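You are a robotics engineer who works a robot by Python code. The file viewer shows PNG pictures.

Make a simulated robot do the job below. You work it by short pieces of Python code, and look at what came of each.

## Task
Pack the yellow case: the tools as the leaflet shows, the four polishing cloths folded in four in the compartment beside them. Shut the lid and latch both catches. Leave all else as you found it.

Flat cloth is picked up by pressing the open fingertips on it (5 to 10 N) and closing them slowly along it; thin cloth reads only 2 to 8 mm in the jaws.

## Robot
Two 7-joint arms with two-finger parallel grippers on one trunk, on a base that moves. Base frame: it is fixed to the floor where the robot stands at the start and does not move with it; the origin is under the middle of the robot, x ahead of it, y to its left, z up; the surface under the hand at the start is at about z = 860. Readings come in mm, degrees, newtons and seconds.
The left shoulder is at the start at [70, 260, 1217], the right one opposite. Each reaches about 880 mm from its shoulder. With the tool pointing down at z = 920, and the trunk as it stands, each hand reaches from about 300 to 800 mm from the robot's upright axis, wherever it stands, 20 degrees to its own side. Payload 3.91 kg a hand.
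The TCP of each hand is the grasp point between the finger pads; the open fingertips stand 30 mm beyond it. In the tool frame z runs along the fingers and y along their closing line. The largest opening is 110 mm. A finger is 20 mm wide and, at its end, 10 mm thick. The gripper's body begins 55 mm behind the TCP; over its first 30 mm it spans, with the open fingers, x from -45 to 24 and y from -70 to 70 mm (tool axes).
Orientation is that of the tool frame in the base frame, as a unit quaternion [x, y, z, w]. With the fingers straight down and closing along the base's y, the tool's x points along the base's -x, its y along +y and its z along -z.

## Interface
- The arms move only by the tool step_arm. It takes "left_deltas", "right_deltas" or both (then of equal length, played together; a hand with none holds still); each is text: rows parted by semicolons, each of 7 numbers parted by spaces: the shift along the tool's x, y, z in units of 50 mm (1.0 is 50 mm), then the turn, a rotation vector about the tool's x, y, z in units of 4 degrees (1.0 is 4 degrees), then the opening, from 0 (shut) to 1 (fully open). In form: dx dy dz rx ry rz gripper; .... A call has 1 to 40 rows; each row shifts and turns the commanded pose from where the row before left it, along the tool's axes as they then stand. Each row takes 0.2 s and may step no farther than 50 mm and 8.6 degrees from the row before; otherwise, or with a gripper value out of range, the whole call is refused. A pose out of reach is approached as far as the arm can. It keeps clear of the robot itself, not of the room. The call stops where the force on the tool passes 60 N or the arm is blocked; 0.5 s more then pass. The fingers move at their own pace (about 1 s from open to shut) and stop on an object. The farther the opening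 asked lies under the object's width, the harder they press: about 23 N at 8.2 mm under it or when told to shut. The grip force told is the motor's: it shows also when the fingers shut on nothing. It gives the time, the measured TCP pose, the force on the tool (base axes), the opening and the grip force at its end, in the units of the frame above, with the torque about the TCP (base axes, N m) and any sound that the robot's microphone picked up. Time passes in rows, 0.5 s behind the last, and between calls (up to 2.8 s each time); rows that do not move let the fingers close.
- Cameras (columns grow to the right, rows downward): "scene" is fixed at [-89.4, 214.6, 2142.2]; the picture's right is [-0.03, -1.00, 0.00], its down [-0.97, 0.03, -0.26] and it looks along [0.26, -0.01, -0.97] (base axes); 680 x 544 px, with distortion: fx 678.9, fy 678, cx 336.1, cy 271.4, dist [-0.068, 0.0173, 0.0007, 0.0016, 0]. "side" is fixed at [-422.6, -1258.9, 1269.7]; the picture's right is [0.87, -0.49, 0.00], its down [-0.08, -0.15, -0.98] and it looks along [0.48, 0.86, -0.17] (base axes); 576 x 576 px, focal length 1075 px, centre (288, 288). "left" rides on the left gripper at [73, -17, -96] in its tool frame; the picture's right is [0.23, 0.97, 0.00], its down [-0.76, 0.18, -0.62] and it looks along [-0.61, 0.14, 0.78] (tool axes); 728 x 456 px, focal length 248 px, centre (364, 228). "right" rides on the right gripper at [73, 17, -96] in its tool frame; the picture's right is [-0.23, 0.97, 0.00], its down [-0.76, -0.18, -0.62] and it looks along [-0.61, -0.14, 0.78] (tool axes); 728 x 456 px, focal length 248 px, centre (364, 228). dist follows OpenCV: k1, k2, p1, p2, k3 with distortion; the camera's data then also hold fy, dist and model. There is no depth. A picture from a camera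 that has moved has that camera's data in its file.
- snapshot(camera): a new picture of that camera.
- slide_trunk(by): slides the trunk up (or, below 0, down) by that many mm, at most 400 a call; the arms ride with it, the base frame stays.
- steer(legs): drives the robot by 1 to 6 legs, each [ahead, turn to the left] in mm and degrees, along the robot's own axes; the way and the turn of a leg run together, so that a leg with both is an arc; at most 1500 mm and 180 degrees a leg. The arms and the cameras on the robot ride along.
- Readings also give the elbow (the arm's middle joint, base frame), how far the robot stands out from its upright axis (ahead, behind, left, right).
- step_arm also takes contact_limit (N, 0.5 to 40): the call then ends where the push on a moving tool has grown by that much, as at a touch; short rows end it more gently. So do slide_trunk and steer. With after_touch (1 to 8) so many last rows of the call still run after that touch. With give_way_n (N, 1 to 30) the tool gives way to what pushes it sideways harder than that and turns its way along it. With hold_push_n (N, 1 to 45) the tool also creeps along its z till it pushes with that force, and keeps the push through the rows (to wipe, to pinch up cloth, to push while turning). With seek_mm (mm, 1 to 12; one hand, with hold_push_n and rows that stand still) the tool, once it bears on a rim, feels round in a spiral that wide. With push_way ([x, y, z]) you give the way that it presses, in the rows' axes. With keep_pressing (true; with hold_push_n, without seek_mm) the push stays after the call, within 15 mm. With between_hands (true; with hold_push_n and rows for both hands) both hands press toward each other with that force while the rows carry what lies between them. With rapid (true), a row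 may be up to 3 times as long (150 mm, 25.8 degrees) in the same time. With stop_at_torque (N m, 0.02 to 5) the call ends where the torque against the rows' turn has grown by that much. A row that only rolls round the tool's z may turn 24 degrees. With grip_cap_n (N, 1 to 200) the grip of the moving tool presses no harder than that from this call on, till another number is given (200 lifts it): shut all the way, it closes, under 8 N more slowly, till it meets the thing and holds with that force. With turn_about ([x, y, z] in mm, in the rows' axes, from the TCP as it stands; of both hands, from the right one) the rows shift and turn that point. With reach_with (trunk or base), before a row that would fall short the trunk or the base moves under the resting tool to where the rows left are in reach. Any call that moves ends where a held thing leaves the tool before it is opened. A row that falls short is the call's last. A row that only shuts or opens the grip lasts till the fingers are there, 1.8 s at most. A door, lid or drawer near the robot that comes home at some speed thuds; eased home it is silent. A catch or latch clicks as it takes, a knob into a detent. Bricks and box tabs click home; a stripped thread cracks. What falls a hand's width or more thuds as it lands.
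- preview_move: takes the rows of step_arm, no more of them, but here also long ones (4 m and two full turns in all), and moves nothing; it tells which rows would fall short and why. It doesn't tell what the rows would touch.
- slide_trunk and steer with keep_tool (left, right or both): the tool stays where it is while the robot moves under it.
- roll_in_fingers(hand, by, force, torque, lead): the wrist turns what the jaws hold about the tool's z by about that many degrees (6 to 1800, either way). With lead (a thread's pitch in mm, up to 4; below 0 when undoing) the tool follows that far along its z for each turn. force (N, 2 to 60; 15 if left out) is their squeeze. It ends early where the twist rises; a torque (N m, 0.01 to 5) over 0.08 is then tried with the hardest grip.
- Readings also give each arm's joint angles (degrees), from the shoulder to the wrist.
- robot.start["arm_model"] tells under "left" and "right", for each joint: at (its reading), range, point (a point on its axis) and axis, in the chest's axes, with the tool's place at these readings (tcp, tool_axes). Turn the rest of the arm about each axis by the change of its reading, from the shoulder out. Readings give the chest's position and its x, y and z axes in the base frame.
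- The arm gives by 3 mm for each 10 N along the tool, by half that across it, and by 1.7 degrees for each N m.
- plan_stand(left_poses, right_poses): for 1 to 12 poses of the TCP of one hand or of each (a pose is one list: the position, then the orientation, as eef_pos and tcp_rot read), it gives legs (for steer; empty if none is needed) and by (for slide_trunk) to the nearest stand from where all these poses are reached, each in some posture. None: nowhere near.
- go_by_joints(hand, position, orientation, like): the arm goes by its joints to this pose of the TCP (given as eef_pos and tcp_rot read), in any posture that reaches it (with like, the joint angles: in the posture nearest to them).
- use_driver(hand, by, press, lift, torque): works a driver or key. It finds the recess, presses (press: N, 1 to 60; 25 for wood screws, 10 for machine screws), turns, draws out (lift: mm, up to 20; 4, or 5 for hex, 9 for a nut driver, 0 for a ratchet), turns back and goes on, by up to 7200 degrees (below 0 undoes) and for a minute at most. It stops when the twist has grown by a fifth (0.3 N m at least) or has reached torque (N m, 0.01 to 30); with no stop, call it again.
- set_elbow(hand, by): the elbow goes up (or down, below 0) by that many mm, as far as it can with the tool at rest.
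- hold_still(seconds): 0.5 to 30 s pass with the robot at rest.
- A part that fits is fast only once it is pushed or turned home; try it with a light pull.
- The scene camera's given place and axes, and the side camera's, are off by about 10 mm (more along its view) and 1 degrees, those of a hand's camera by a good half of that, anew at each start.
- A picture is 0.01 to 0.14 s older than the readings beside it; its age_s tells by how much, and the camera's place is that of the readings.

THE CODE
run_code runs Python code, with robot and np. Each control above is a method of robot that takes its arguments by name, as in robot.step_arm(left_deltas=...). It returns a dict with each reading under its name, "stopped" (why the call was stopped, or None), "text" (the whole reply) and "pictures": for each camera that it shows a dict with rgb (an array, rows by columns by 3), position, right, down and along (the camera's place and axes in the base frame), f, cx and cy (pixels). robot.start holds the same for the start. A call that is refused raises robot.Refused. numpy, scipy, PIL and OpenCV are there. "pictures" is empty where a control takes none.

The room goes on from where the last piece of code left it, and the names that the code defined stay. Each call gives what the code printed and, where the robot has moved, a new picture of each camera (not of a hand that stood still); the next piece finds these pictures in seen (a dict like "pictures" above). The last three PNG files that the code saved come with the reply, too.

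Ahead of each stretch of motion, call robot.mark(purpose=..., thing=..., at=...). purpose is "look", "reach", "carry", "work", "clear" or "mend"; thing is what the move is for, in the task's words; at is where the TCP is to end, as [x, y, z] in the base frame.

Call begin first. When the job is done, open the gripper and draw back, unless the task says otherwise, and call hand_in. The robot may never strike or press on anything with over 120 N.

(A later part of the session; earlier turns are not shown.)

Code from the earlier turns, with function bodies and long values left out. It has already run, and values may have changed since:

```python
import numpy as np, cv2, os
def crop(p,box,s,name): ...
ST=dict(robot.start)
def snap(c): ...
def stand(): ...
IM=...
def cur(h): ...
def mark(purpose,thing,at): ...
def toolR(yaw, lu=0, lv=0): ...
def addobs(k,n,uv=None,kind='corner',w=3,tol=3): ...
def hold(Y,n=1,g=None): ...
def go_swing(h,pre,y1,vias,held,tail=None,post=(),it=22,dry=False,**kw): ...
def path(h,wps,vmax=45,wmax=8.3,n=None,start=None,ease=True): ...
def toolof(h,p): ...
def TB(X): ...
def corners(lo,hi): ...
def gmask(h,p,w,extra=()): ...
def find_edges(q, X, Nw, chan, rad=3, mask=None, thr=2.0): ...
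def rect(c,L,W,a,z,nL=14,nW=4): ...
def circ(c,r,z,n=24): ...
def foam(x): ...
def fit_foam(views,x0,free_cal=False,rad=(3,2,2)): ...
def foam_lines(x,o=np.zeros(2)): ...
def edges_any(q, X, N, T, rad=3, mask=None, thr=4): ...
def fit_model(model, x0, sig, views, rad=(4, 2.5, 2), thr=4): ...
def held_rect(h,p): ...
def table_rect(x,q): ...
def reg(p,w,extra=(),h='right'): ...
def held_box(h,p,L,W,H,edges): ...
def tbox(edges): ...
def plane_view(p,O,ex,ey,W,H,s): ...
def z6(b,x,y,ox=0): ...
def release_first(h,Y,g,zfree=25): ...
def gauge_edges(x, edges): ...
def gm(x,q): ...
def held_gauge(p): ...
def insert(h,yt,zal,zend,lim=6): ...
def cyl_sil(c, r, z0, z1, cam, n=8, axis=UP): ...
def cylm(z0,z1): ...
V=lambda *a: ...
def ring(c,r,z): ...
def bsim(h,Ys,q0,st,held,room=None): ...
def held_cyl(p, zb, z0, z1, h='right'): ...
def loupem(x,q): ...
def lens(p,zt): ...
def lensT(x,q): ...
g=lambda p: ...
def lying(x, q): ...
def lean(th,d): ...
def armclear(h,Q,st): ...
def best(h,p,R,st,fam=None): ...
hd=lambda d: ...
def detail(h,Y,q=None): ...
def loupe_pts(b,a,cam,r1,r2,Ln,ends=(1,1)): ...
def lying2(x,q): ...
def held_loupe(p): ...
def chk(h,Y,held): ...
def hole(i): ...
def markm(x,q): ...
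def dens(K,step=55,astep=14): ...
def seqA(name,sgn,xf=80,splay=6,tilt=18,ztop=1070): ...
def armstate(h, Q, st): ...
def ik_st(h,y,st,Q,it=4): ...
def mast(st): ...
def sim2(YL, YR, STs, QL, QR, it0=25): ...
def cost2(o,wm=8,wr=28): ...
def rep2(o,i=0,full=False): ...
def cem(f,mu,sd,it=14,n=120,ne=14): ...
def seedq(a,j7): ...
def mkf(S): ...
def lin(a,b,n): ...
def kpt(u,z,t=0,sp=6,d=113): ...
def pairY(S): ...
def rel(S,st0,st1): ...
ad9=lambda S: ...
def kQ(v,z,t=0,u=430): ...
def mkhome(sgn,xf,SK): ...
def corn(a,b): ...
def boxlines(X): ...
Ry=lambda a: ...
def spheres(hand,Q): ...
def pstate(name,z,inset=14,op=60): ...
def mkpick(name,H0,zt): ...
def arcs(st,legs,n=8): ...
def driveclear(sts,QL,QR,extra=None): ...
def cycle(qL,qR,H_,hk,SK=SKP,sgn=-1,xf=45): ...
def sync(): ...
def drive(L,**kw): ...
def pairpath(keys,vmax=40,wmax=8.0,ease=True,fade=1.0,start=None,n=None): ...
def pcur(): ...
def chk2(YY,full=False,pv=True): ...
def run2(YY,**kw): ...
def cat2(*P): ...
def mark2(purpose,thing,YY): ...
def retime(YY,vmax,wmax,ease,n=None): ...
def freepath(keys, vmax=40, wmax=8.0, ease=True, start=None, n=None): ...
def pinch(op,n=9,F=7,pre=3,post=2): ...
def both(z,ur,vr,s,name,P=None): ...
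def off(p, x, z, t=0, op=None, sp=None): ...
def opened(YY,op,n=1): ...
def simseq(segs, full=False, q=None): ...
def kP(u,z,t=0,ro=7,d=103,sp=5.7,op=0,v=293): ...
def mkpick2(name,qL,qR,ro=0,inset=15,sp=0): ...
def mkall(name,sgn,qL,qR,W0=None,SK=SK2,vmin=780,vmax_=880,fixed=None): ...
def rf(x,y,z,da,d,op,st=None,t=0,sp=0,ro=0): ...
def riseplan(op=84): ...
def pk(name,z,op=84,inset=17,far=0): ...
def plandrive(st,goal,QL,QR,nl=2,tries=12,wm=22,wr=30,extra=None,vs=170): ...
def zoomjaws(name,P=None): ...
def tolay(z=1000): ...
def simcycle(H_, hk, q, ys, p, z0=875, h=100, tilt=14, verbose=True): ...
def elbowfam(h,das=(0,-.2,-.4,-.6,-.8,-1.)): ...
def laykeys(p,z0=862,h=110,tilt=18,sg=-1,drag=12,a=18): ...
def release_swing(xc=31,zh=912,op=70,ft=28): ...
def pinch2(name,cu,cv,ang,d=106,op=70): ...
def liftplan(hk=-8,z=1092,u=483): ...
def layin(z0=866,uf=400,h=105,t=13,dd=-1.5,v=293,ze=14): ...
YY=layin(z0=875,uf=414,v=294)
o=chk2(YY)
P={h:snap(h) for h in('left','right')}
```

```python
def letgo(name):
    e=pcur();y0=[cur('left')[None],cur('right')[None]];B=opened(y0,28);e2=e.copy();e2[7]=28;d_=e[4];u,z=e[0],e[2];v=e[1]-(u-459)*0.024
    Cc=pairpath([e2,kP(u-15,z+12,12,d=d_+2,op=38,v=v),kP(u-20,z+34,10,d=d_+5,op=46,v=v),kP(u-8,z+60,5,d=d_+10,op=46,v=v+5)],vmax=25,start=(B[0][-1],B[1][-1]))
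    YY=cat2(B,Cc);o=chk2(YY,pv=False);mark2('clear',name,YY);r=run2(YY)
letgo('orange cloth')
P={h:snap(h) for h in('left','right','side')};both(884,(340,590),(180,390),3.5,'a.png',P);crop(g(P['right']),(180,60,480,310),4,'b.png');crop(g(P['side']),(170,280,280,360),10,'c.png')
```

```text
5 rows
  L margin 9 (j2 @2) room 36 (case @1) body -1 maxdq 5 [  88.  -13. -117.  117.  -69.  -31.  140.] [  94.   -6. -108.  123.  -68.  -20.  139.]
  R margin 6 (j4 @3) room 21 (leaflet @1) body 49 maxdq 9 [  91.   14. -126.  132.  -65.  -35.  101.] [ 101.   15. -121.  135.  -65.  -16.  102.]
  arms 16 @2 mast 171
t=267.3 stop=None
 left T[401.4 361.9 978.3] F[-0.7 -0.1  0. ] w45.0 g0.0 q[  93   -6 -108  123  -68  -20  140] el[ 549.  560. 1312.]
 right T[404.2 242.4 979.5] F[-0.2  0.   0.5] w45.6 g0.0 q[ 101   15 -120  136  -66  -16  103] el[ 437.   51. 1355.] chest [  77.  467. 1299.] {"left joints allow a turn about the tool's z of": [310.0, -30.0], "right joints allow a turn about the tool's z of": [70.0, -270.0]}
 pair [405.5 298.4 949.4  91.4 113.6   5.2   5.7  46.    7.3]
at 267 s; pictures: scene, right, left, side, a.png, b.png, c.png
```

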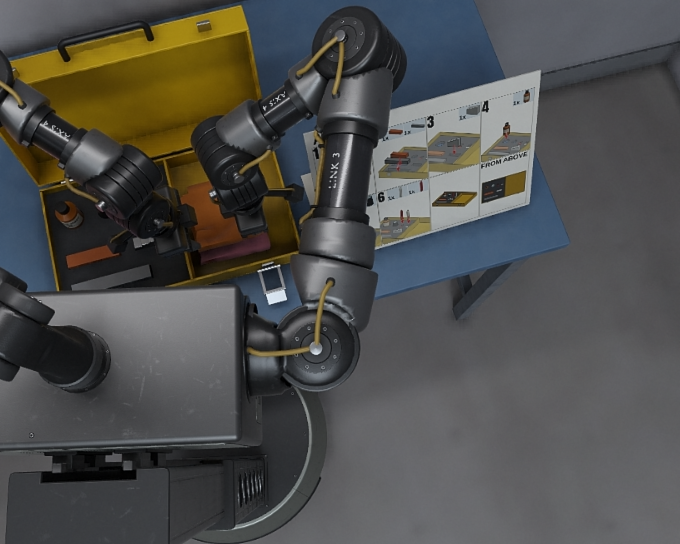

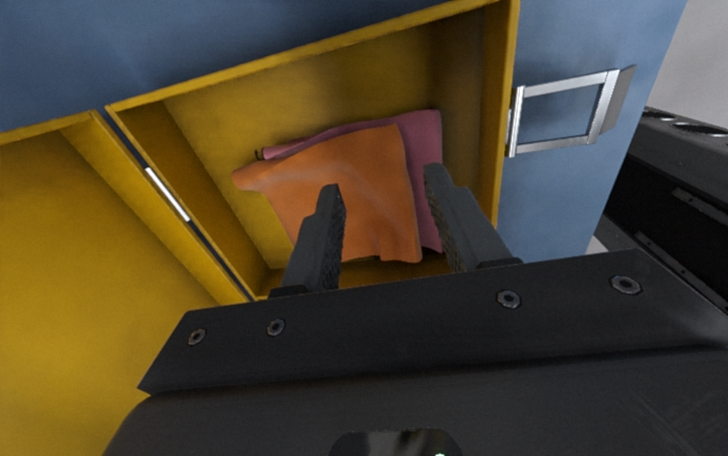

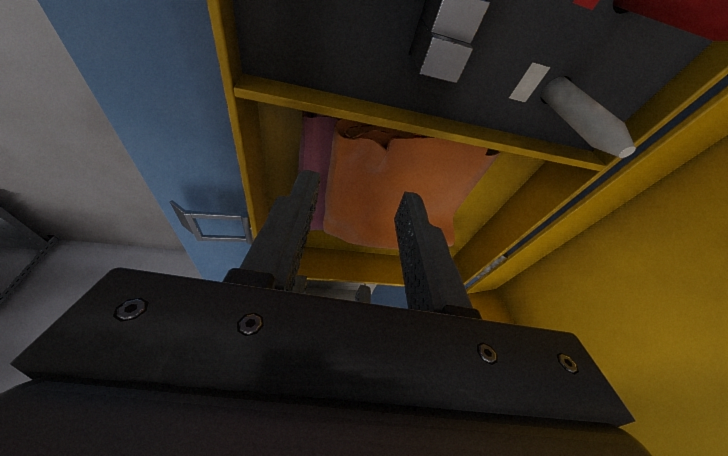

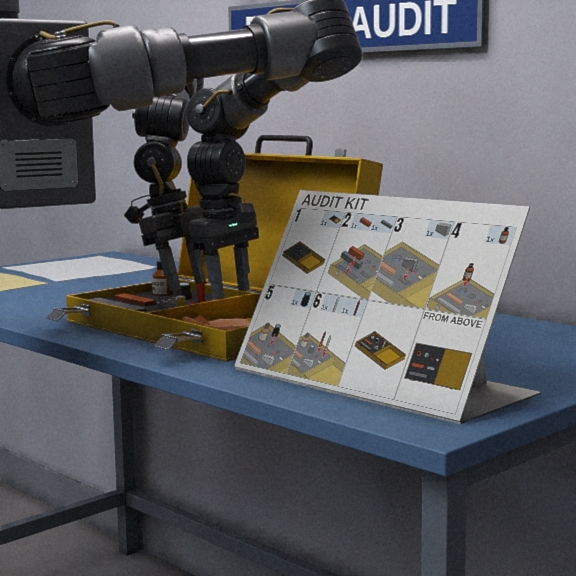

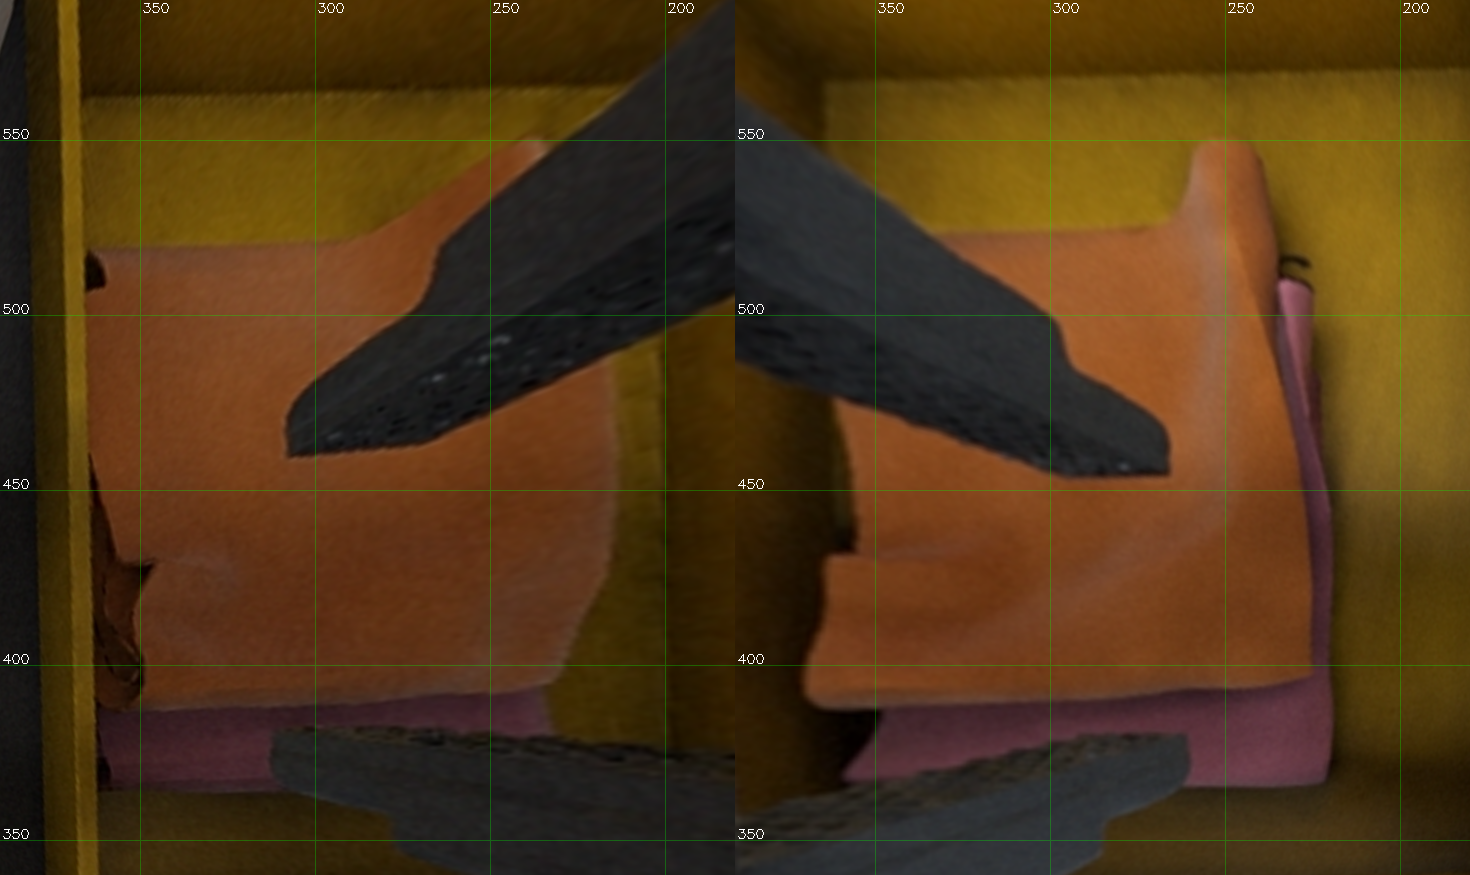

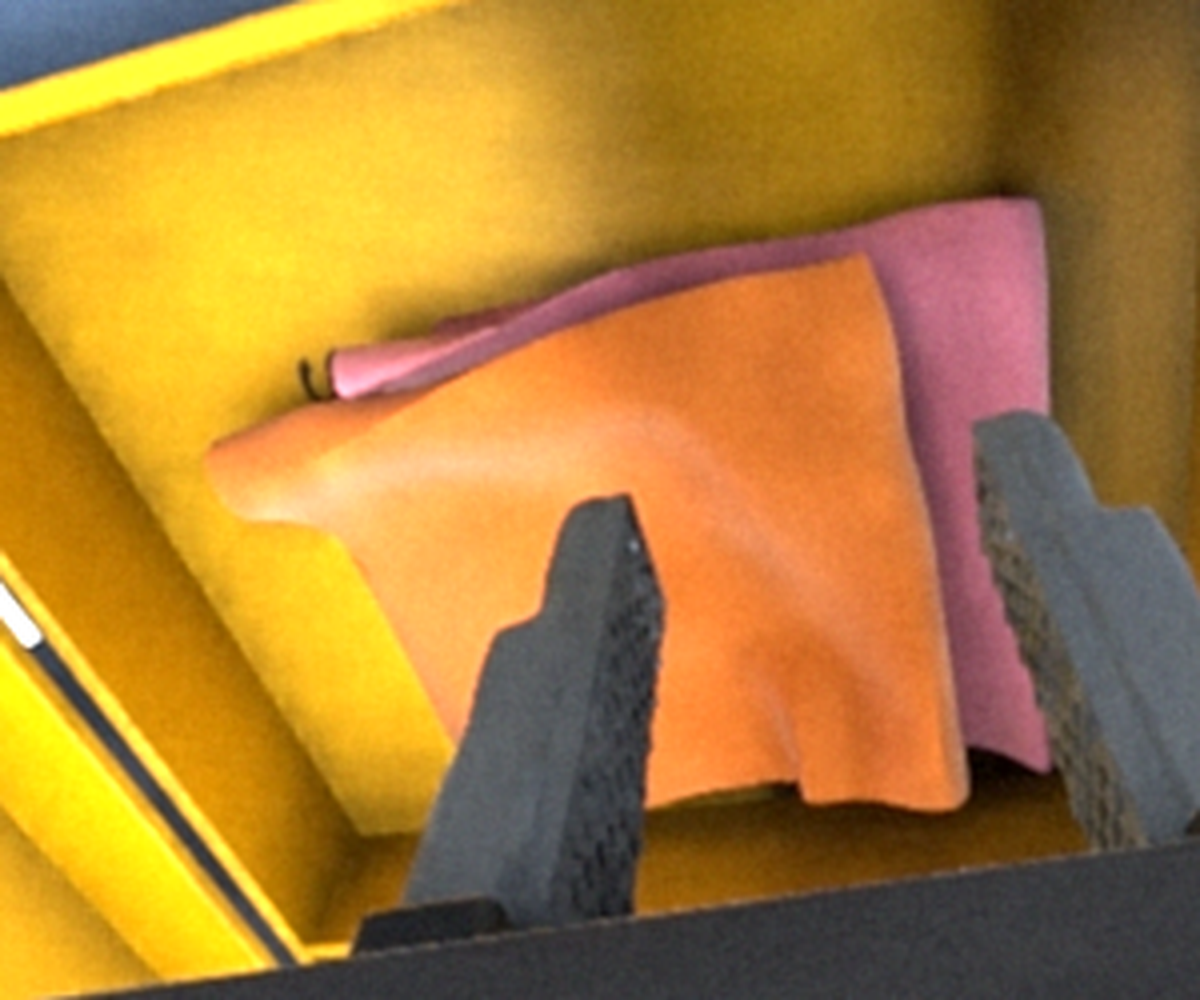

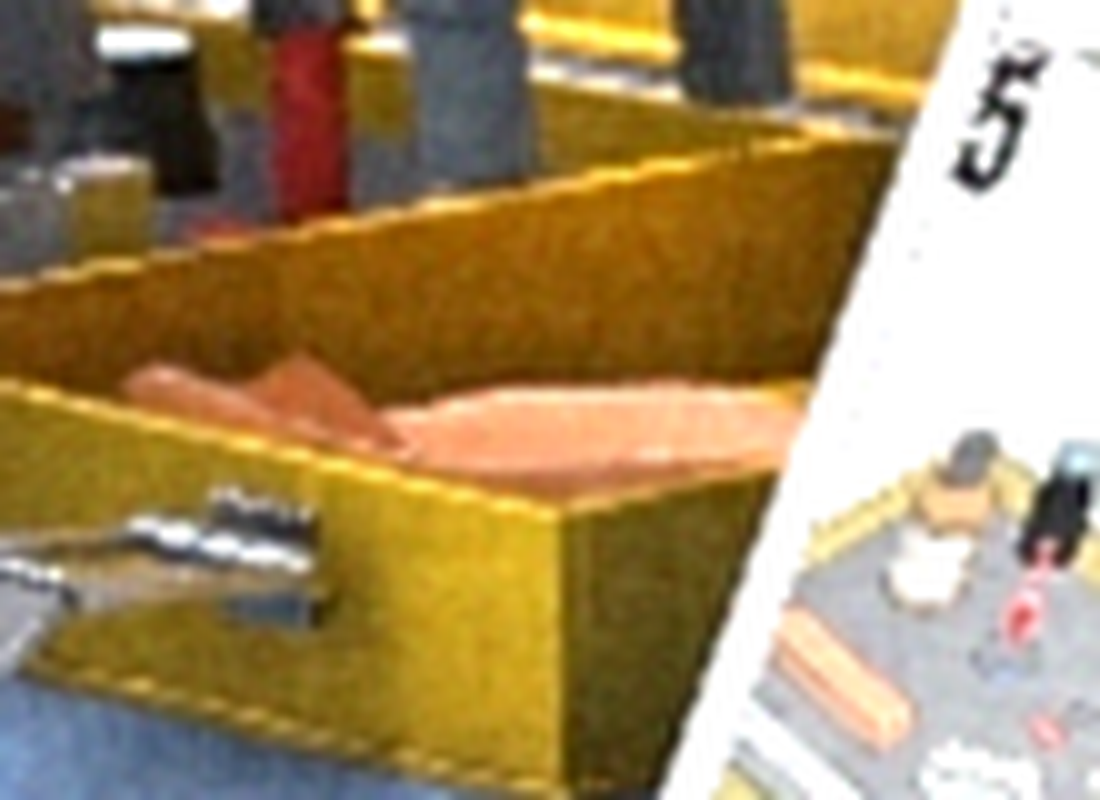

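```python
def riseplan(op=60,x=405,da=32,d=200):
    e=pcur();a=e.copy();a[0]+=8;a[1]+=12;a[2]=max(e[2]+30,978);a[4]+=8;a[5]=0;a[7]=min(60,op)
    return pairpath([e,a,rf(x,-10,1010,da,d,op)],vmax=40)
A=riseplan(da=27);o=chk2(A,pv=False);qL1,qR1=o['QL'][0,-1],o['QR'][0,-1]
f=mkpick2('yellow',qL1,qR1)
for X in([110,630,63],[95,650,65],[85,670,65],[80,650,70],[80,690,62],[90,640,60]):
    c,o=f(np.array([X],float));print(X,'L',o['mgL'].min().round(),o['dbL'].min().round(),'R',o['mgR'].min().round(),o['dbR'].min().round(),o['QL'][0,1].round(),o['QR'][0,1].round(),'mast',o['mast'].min().round())
```

```text
5 rows
  L margin 12 (j5 @5) room 94 (white_in @0) body 13 maxdq 5 [  93.   -6. -108.  123.  -68.  -20.  140.] [ 103.    9. -105.  130.  -72.    2.  147.]
  R margin 9 (j4 @0) room 37 (leaflet @3) body 46 maxdq 11 [ 101.   15. -120.  135.  -66.  -16.  103.] [ 108.   12. -115.  114.  -64.    8.   73.]
  arms 35 @0 mast 171
[110, 630, 63] L 14.0 45.0 R 17.0 16.0 [  87.   11. -116.   85.  -63.   -1.  102.] [  86.   -6. -134.   42.  -55.   28.   29.] mast 36.0
[95, 650, 65] L 14.0 36.0 R 23.0 33.0 [  87.    6. -116.   83.  -63.   -0.  104.] [  88.    4. -130.   55.  -55.   20.   32.] mast 47.0
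[85, 670, 65] L 13.0 32.0 R 23.0 41.0 [  86.    4. -116.   84.  -64.   -1.  107.] [  89.    8. -129.   62.  -54.   16.   34.] mast 56.0
[80, 650, 70] L 14.0 18.0 R 23.0 51.0 [  86.   -4. -117.   72.  -63.    4.   99.] [  90.   13. -129.   63.  -54.   16.   34.] mast 53.0
[80, 690, 62] L 13.0 37.0 R 23.0 38.0 [  86.    7. -115.   91.  -64.   -4.  113.] [  90.    6. -128.   64.  -54.   16.   33.] mast 66.0
[90, 640, 60] L 14.0 47.0 R 14.0 9.0 [  87.   12. -116.   87.  -63.   -2.  106.] [  85.   -9. -137.   36.  -55.   32.   26.] mast 61.0
at 267 s; pictures: none, as the robot has not moved
```

```python
st=stand()
for hh,dd in((86,170),(86,200),(84,170),(82,150),(88,200)):
    T=arcs(st,[[0,hh-st[2]],[dd,0]]);X=T[-1,:3];c,o=f(X[None]);print(X.round(),'L',o['mgL'].min().round(),o['dbL'].min().round(),'R',o['mgR'].min().round(),o['dbR'].min().round(),o['QL'][0,1].round(),o['QR'][0,1].round(),[x.min().round() for x in driveclear(T,qL1,qR1)])
for L in([[0,104],[190,-18]],[[0,102],[190,-24]],[[0,104],[185,-22]]):
    T=arcs(st,L);X=T[-1,:3];c,o=f(X[None]);print(X.round(),'L',o['mgL'].min().round(),o['dbL'].min().round(),'R',o['mgR'].min().round(),o['dbR'].min().round(),o['QL'][0,1].round(),o['QR'][0,1].round(),[x.min().round() for x in driveclear(T,qL1,qR1)])
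```

```text
[ 89. 636.  86.] L -20.0 -22.0 R 22.0 91.0 [ 74. -23. -92.  35. -79. -13.  63.] [  93.   37. -130.   83.  -53.    6.   42.] [np.float64(67.0), np.float64(37.0), np.float64(22.0)]
[ 91. 666.  86.] L -20.0 -22.0 R 22.0 96.0 [ 75. -23. -98.  43. -78.  -8.  72.] [  94.   41. -130.   91.  -53.    2.   44.] [np.float64(67.0), np.float64(37.0), np.float64(19.0)]
[ 95. 636.  84.] L 0.0 -19.0 R 23.0 85.0 [  81.  -23. -116.   43.  -68.   10.   77.] [  92.   34. -129.   81.  -53.    7.   42.] [np.float64(67.0), np.float64(37.0), np.float64(18.0)]
[ 98. 615.  82.] L 1.0 -15.0 R 23.0 75.0 [  84.  -22. -125.   44.  -62.   19.   82.] [  91.   27. -129.   72.  -53.   12.   39.] [np.float64(67.0), np.float64(37.0), np.float64(18.0)]
[ 84. 666.  88.] L -20.0 -24.0 R 22.0 102.0 [ 69. -23. -83.  41. -83. -23.  65.] [  94.   45. -130.   92.  -53.    1.   44.] [np.float64(67.0), np.float64(37.0), np.float64(23.0)]
[100. 654.  74.] L 14.0 13.0 R 23.0 61.0 [  86.   -6. -117.   72.  -63.    5.   97.] [  91.   20. -128.   73.  -54.   11.   40.] [np.float64(67.0), np.float64(38.0), np.float64(27.0)]
[116. 651.  66.] L 14.0 39.0 R 22.0 35.0 [  87.    8. -116.   86.  -63.   -2.  104.] [  89.    4. -129.   60.  -55.   17.   36.] [np.float64(67.0), np.float64(38.0), np.float64(24.0)]
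[106. 648.  70.] L 14.0 26.0 R 23.0 47.0 [  86.    0. -117.   78.  -63.    2.  100.] [  90.   12. -128.   65.  -54.   15.   37.] [np.float64(67.0), np.float64(38.0), np.float64(28.0)]
at 267 s; pictures: none, as the robot has not moved
```

```python
mark2('clear','orange cloth',A);r=run2(A)
P={c:snap(c) for c in('right','scene')};crop(g(P['right']),(280,0,600,240),4,'a.png')
L=[[0,101],[180,-22]];T=arcs(stand(),L);print(T[-1].round(1),[x.min().round() for x in driveclear(T,ST['left_joint angles'],ST['right_joint angles'])])
mark('reach','yellow cloth',[350,1020,1040]);r=drive(L)
P={h:snap(h) for h in('left','right')};both(862,(190,580),(980,1340),2.1,'b.png',P)
```

```text
t=269.0 stop=None
 left T[ 445.3  469.5 1040. ] F[-0.1 -0.4  0. ] w60.0 g0.1 q[ 105    8 -107  130  -69    2  148] el[ 564.  655. 1389.]
 right T[ 497.7  275.8 1039.8] F[0.3 0.1 0.5] w59.7 g0.1 q[ 108   12 -115  114  -64    8   73] el[ 434.   70. 1404.] chest [  77.  466. 1300.] {"left joints allow a turn about the tool's z of": [320.0, -20.0], "right joints allow a turn about the tool's z of": [100.0, -250.0]}
 pair [ 471.5  372.7 1009.9  105.2  200.6   -0.     0.1   60.    -0. ]
[ 113.7  640.8   67.1 1299.6] [np.float64(67.0), np.float64(38.0), np.float64(25.0)]
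t=275.6 stop=None
 left T[ 185.3 1001.6 1040.2] F[-0.3 -0.7 -0.3] w60.0 g0.0 q[ 105    8 -107  130  -69    2  148] el[  29. 1156. 1389.]
 right T[ 385.2 1013.8 1040.3] F[-0.2  0.   0.6] w59.7 g0.0 q[ 108   12 -115  114  -64    8   73] el[ 575.  910. 1404.] chest [ 113.  640. 1300.] 
stand [ 113.5  639.9   66.4 1299.6]
at 276 s; pictures: scene, right, left, side, a.png, b.png
```

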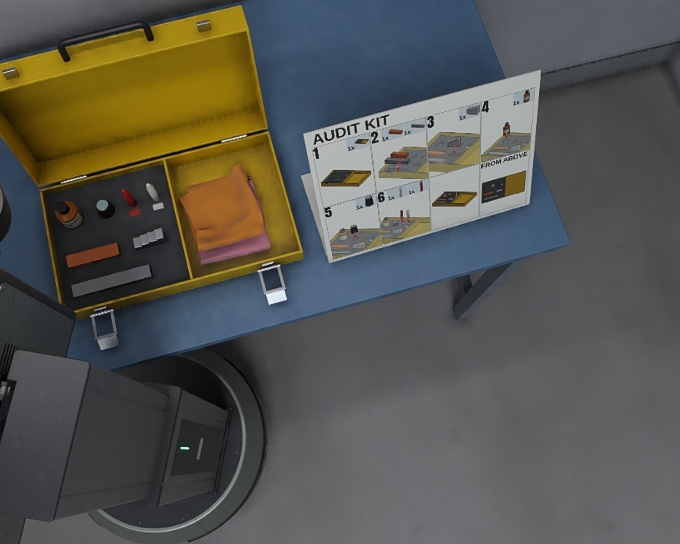

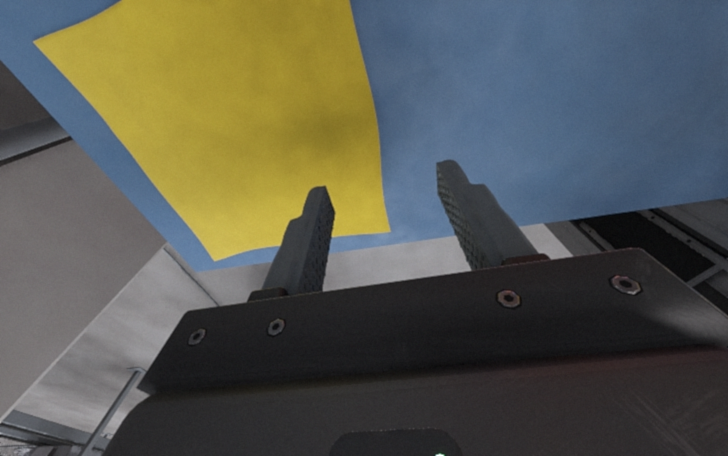

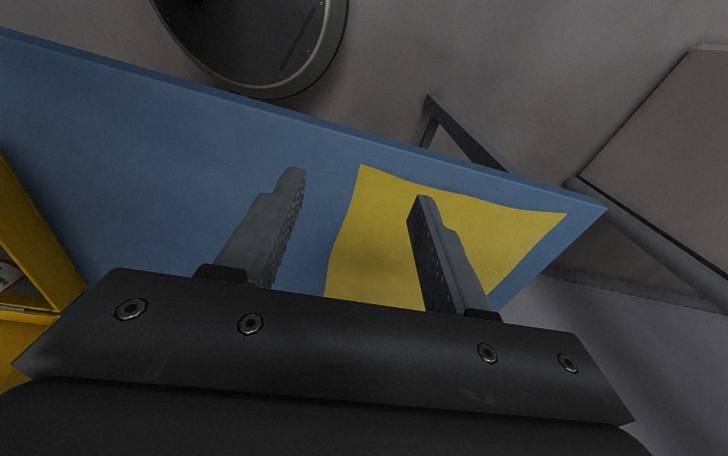

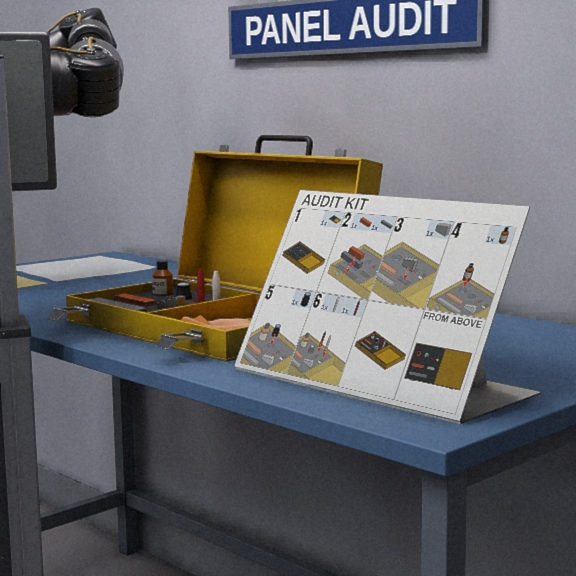

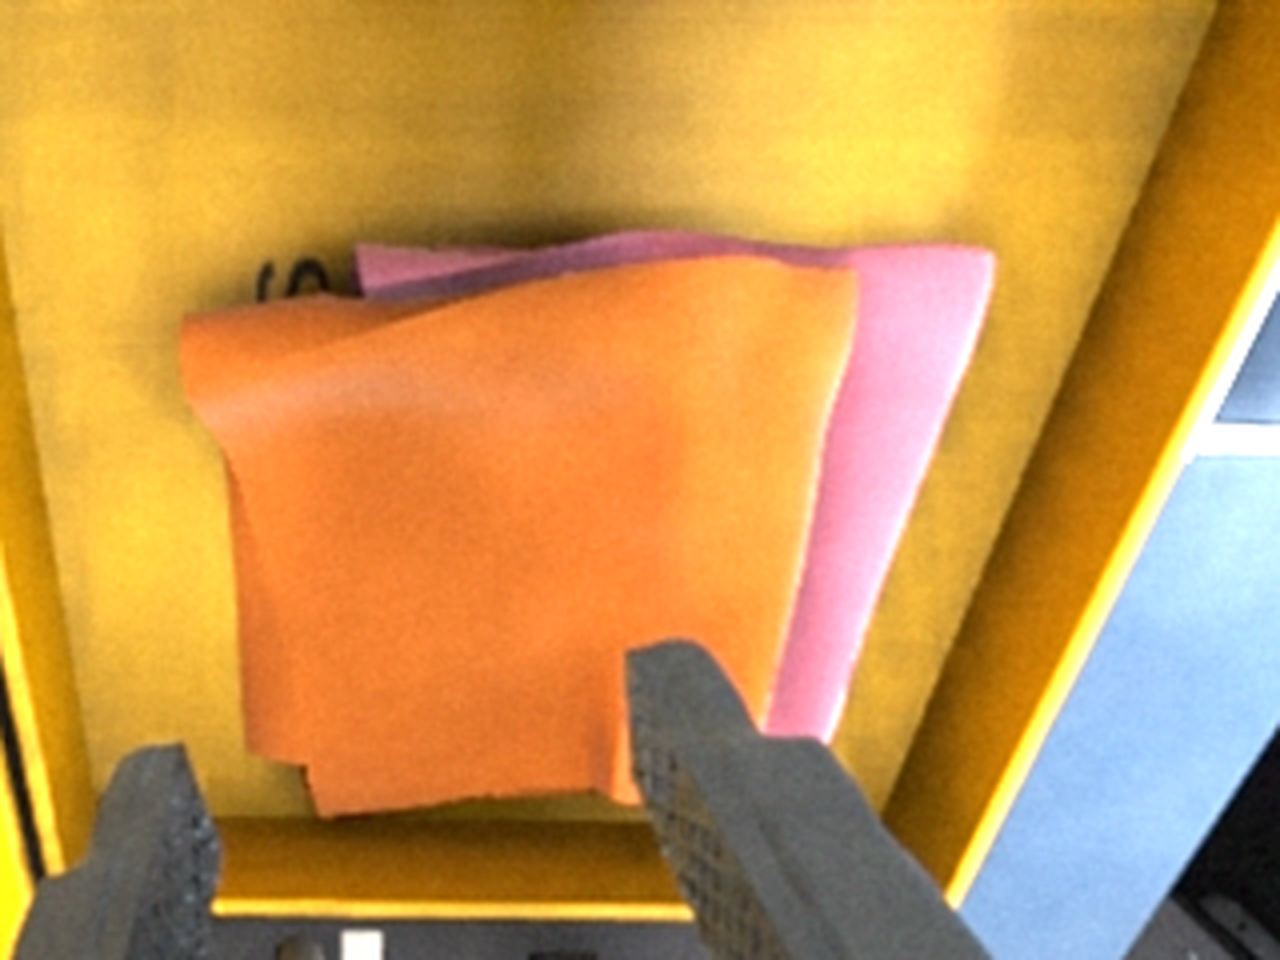

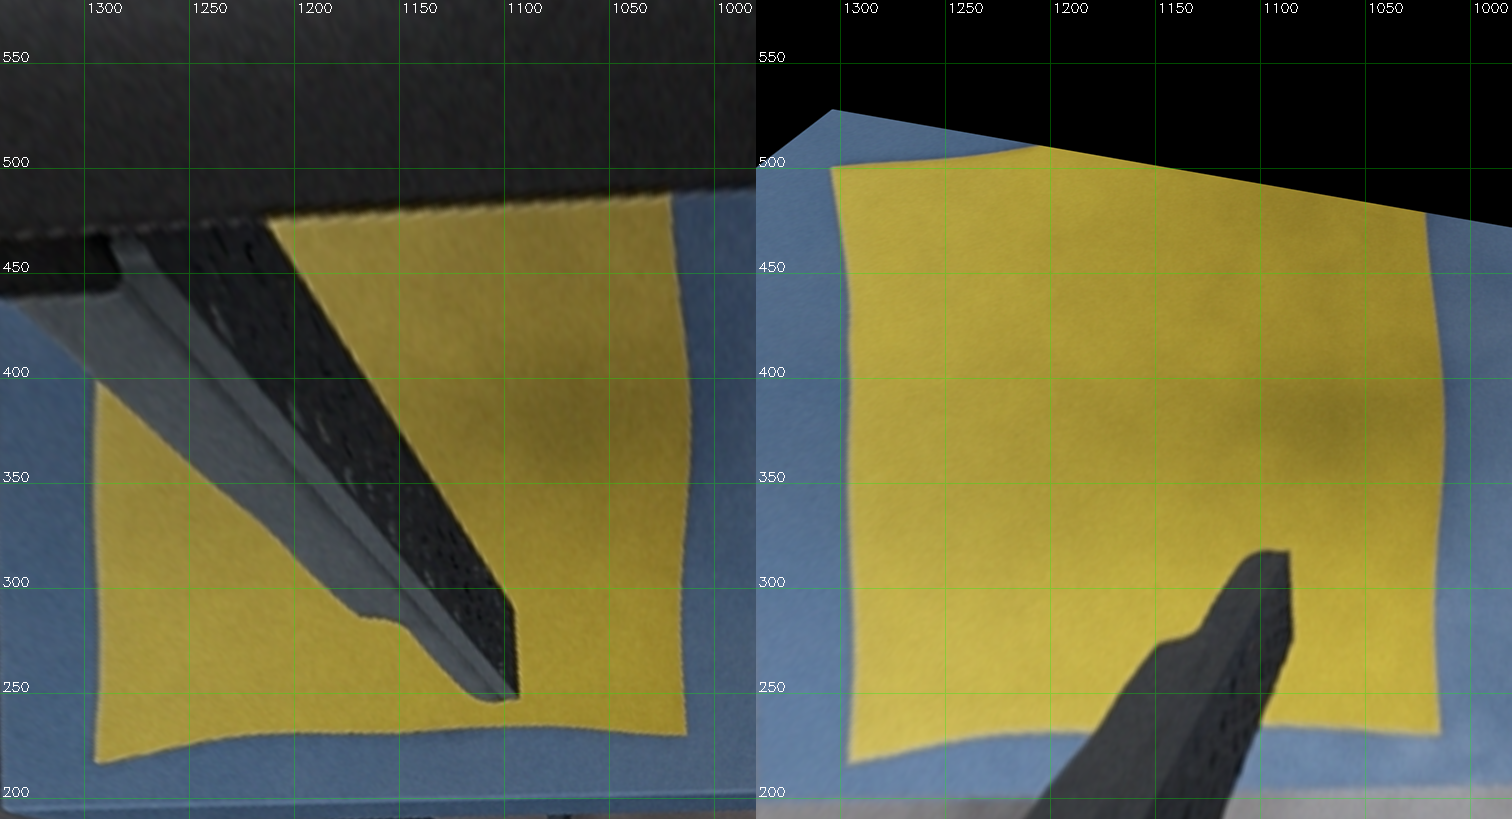

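```python
IM['S13']=('scene',seen['scene']);IM['Sd13']=('side',seen['side'])
def pinch(op,n=11,F=7,pre=2,post=2):
    YY=[]
    for h in('left','right'):
        y=cur(h);Y=np.tile(y,(1+pre+n+post,1));Y[:,6]=np.r_[[op]*(1+pre),np.linspace(op,0,n+1)[1:],[0]*post]
        Y[1+pre:,:3]+=np.outer(np.minimum(np.arange(1,n+post+1),n)*0.06,toolR(*y[3:6])[:,0]);YY.append(Y)
    return run2(YY,hold_push_n=F)
YY=freepath([pk('yellow',897,op=60,inset=17),pk('yellow',866,op=60,inset=17)]);o=chk2(YY,pv=False)
mark2('reach','yellow cloth',YY);r=run2(YY)
mark('work','yellow cloth',YY[1][-1]-[0,0,4,0,0,0,0]);r=pinch(60)
P=zoomjaws('b.png');both(862,(190,560),(1000,1320),2.2,'a.png',P)
```

```text
8 rows
  L margin 14 (j4 @0) room 77 (table @8) body 36 maxdq 8 [ 105.    8. -107.  130.  -69.    2.  147.] [  89.    6. -120.   84.  -60.    2.  104.]
  R margin 20 (j5 @0) room 77 (table @8) body 32 maxdq 10 [ 108.   12. -115.  114.  -64.    8.   73.] [  90.    3. -131.   57.  -54.   21.   36.]
  arms 97 @0 mast 26
t=277.6 stop=None
 left T[ 249.7 1155.1  895.5] F[ 0.  -0.3  0.3] w60.0 g0.1 q[  89    6 -120   84  -60    2  104] el[  46. 1160. 1279.]
 right T[ 499.7 1161.   895.5] F[-0.   0.2  0.5] w59.7 g0.1 q[  88    4 -127   55  -57   19   32] el[ 533.  947. 1268.] chest [ 115.  641. 1299.] {"left joints allow a turn about the tool's z of": [290.0, -80.0], "right joints allow a turn about the tool's z of": [160.0, -220.0]}
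 pair [ 374.5 1158.1  865.5  181.3  250.     0.     0.1   60.    -0.3]
t=283.7 stop=None
 left T[ 249.  1155.   891.5] F[ 1.2 -0.8  6.4] w10.5 g23.1 q[  88    6 -120   83  -60    2  104] el[  44. 1161. 1274.]
 right T[ 499.5 1160.4  891.8] F[-1.   0.4  6.6] w10.5 g19.7 q[  88    4 -127   55  -57   18   32] el[ 531.  948. 1264.] chest [ 114.  639. 1299.] {'left_mean force': [1.35, -0.39, 6.51], 'right_mean force': [-0.89, -0.27, 7.77], "left joints allow a turn about the tool's z of": [290.0, -80.0], "right joints allow a turn about the tool's z of": [170.0, -220.0]}
 pair [ 374.3 1157.8  861.7  181.3  250.4    0.1    0.1    0.     0.1]
at 284 s; pictures: scene, right, left, side, b.png, a.png
```

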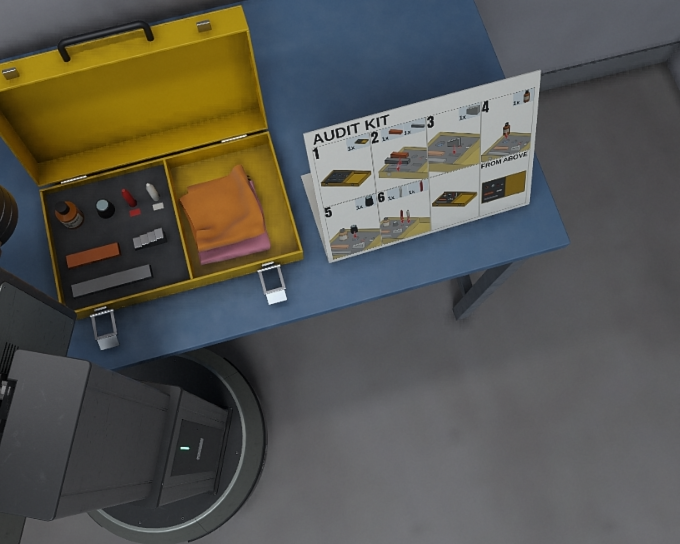

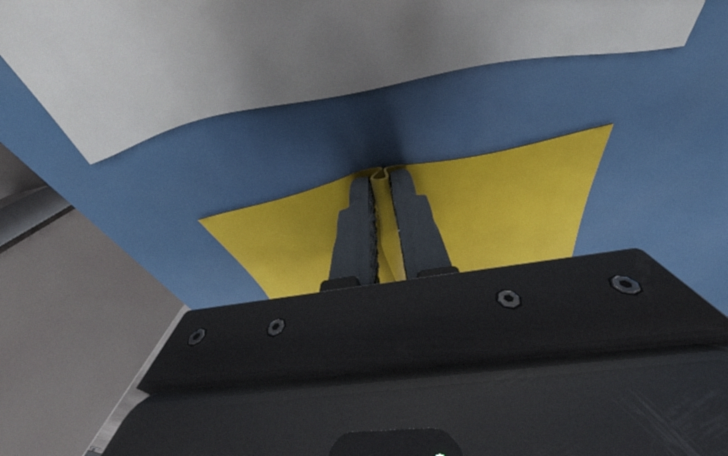

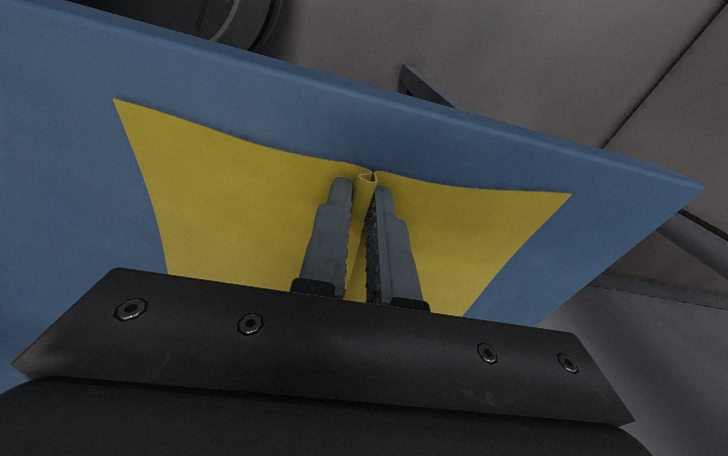

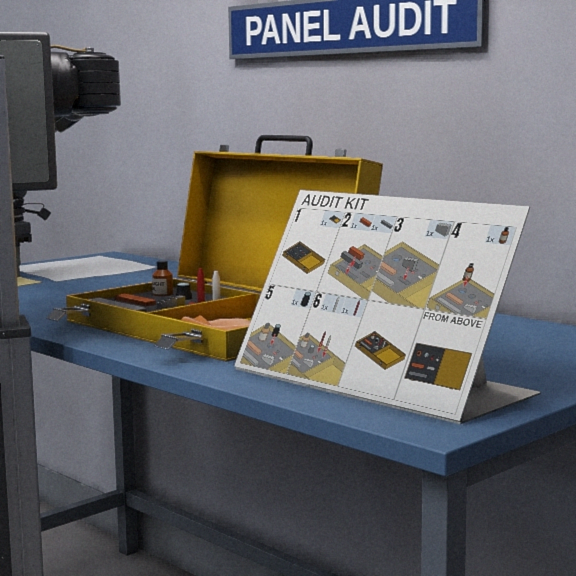

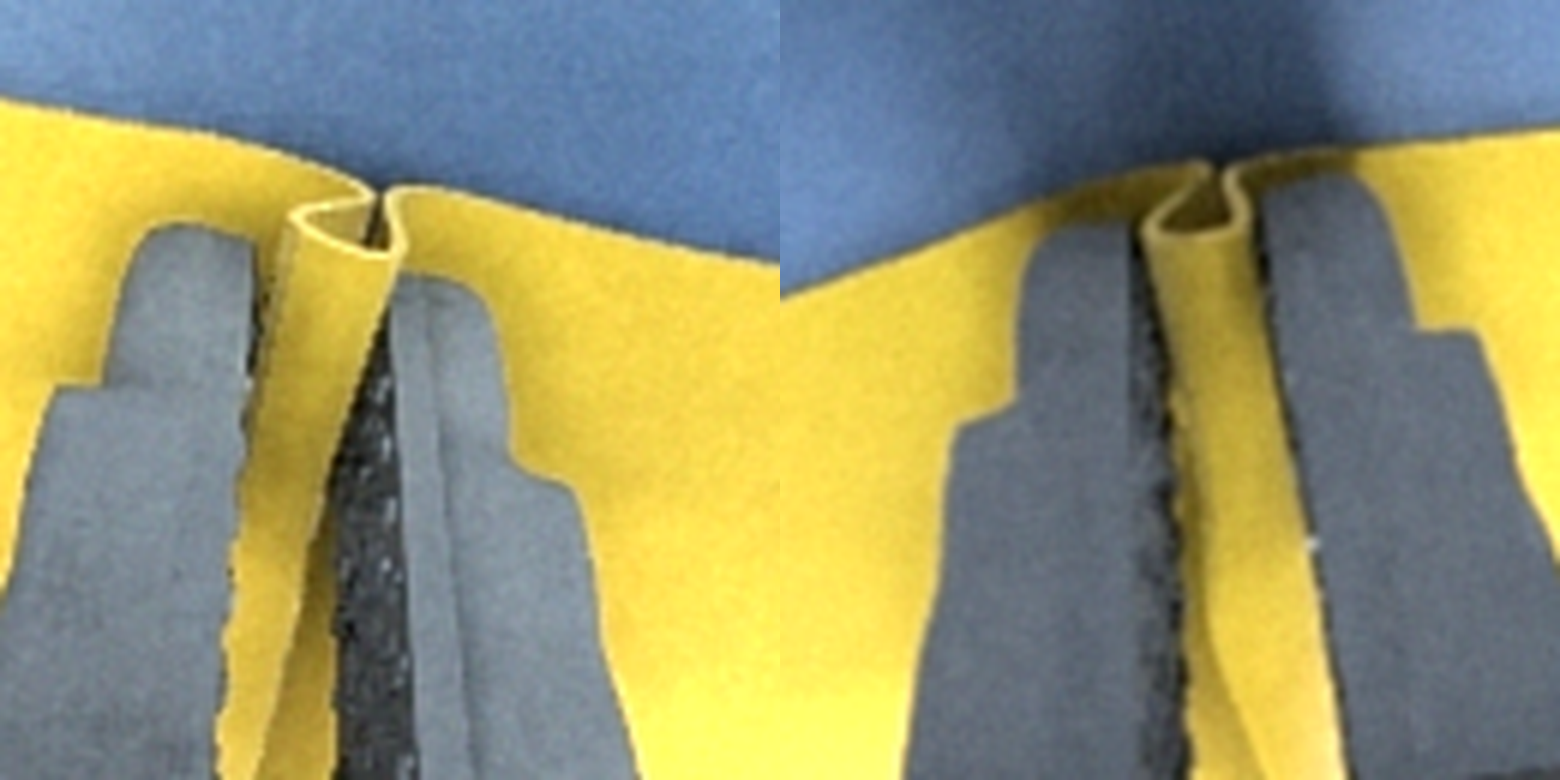

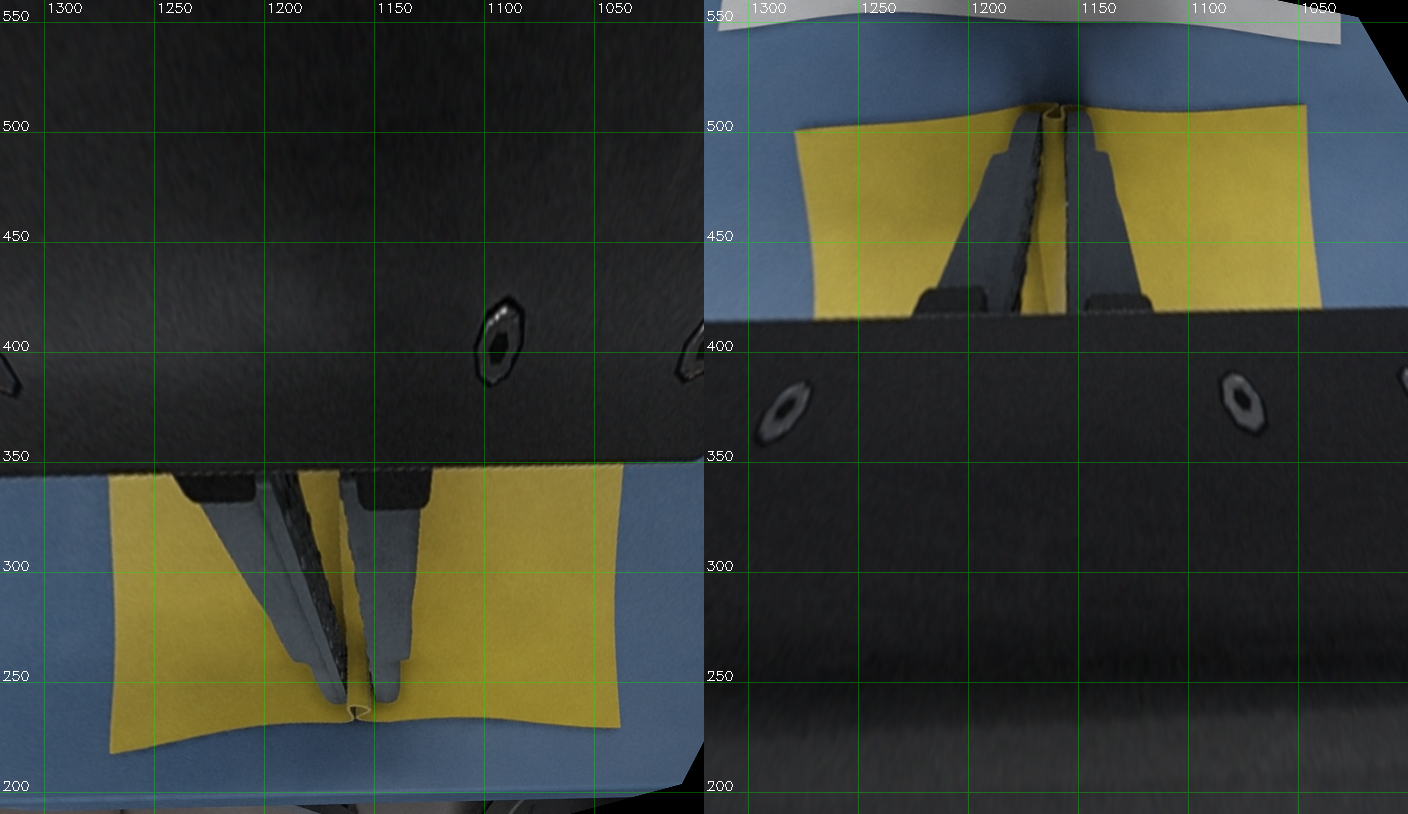

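```python
p=pcur();a=p.copy();a[2]=895
YY=pairpath([p,a],vmax=8,ease=False)
mark2('work','yellow cloth',YY);r=run2(YY);P=zoomjaws('b.png')
```

```text
t=285.2 stop=None
 left T[ 248.7 1155.4  921.5] F[ 0.1 -0.2 -0.7] w10.2 g22.4 q[  92    7 -118   87  -62    3  105] el[  39. 1164. 1295.]
 right T[ 500.2 1161.   921.3] F[-0.4  0.3  0.4] w10.5 g19.1 q[  91    5 -125   58  -60   18   33] el[ 540.  946. 1287.] chest [ 115.  641. 1299.] {"left joints allow a turn about the tool's z of": [290.0, -70.0], "right joints allow a turn about the tool's z of": [160.0, -220.0]}
 pair [ 374.5 1158.1  891.4  181.3  251.5   -0.1    0.1    0.     0. ]
at 285 s; pictures: scene, right, left, side, b.png
```

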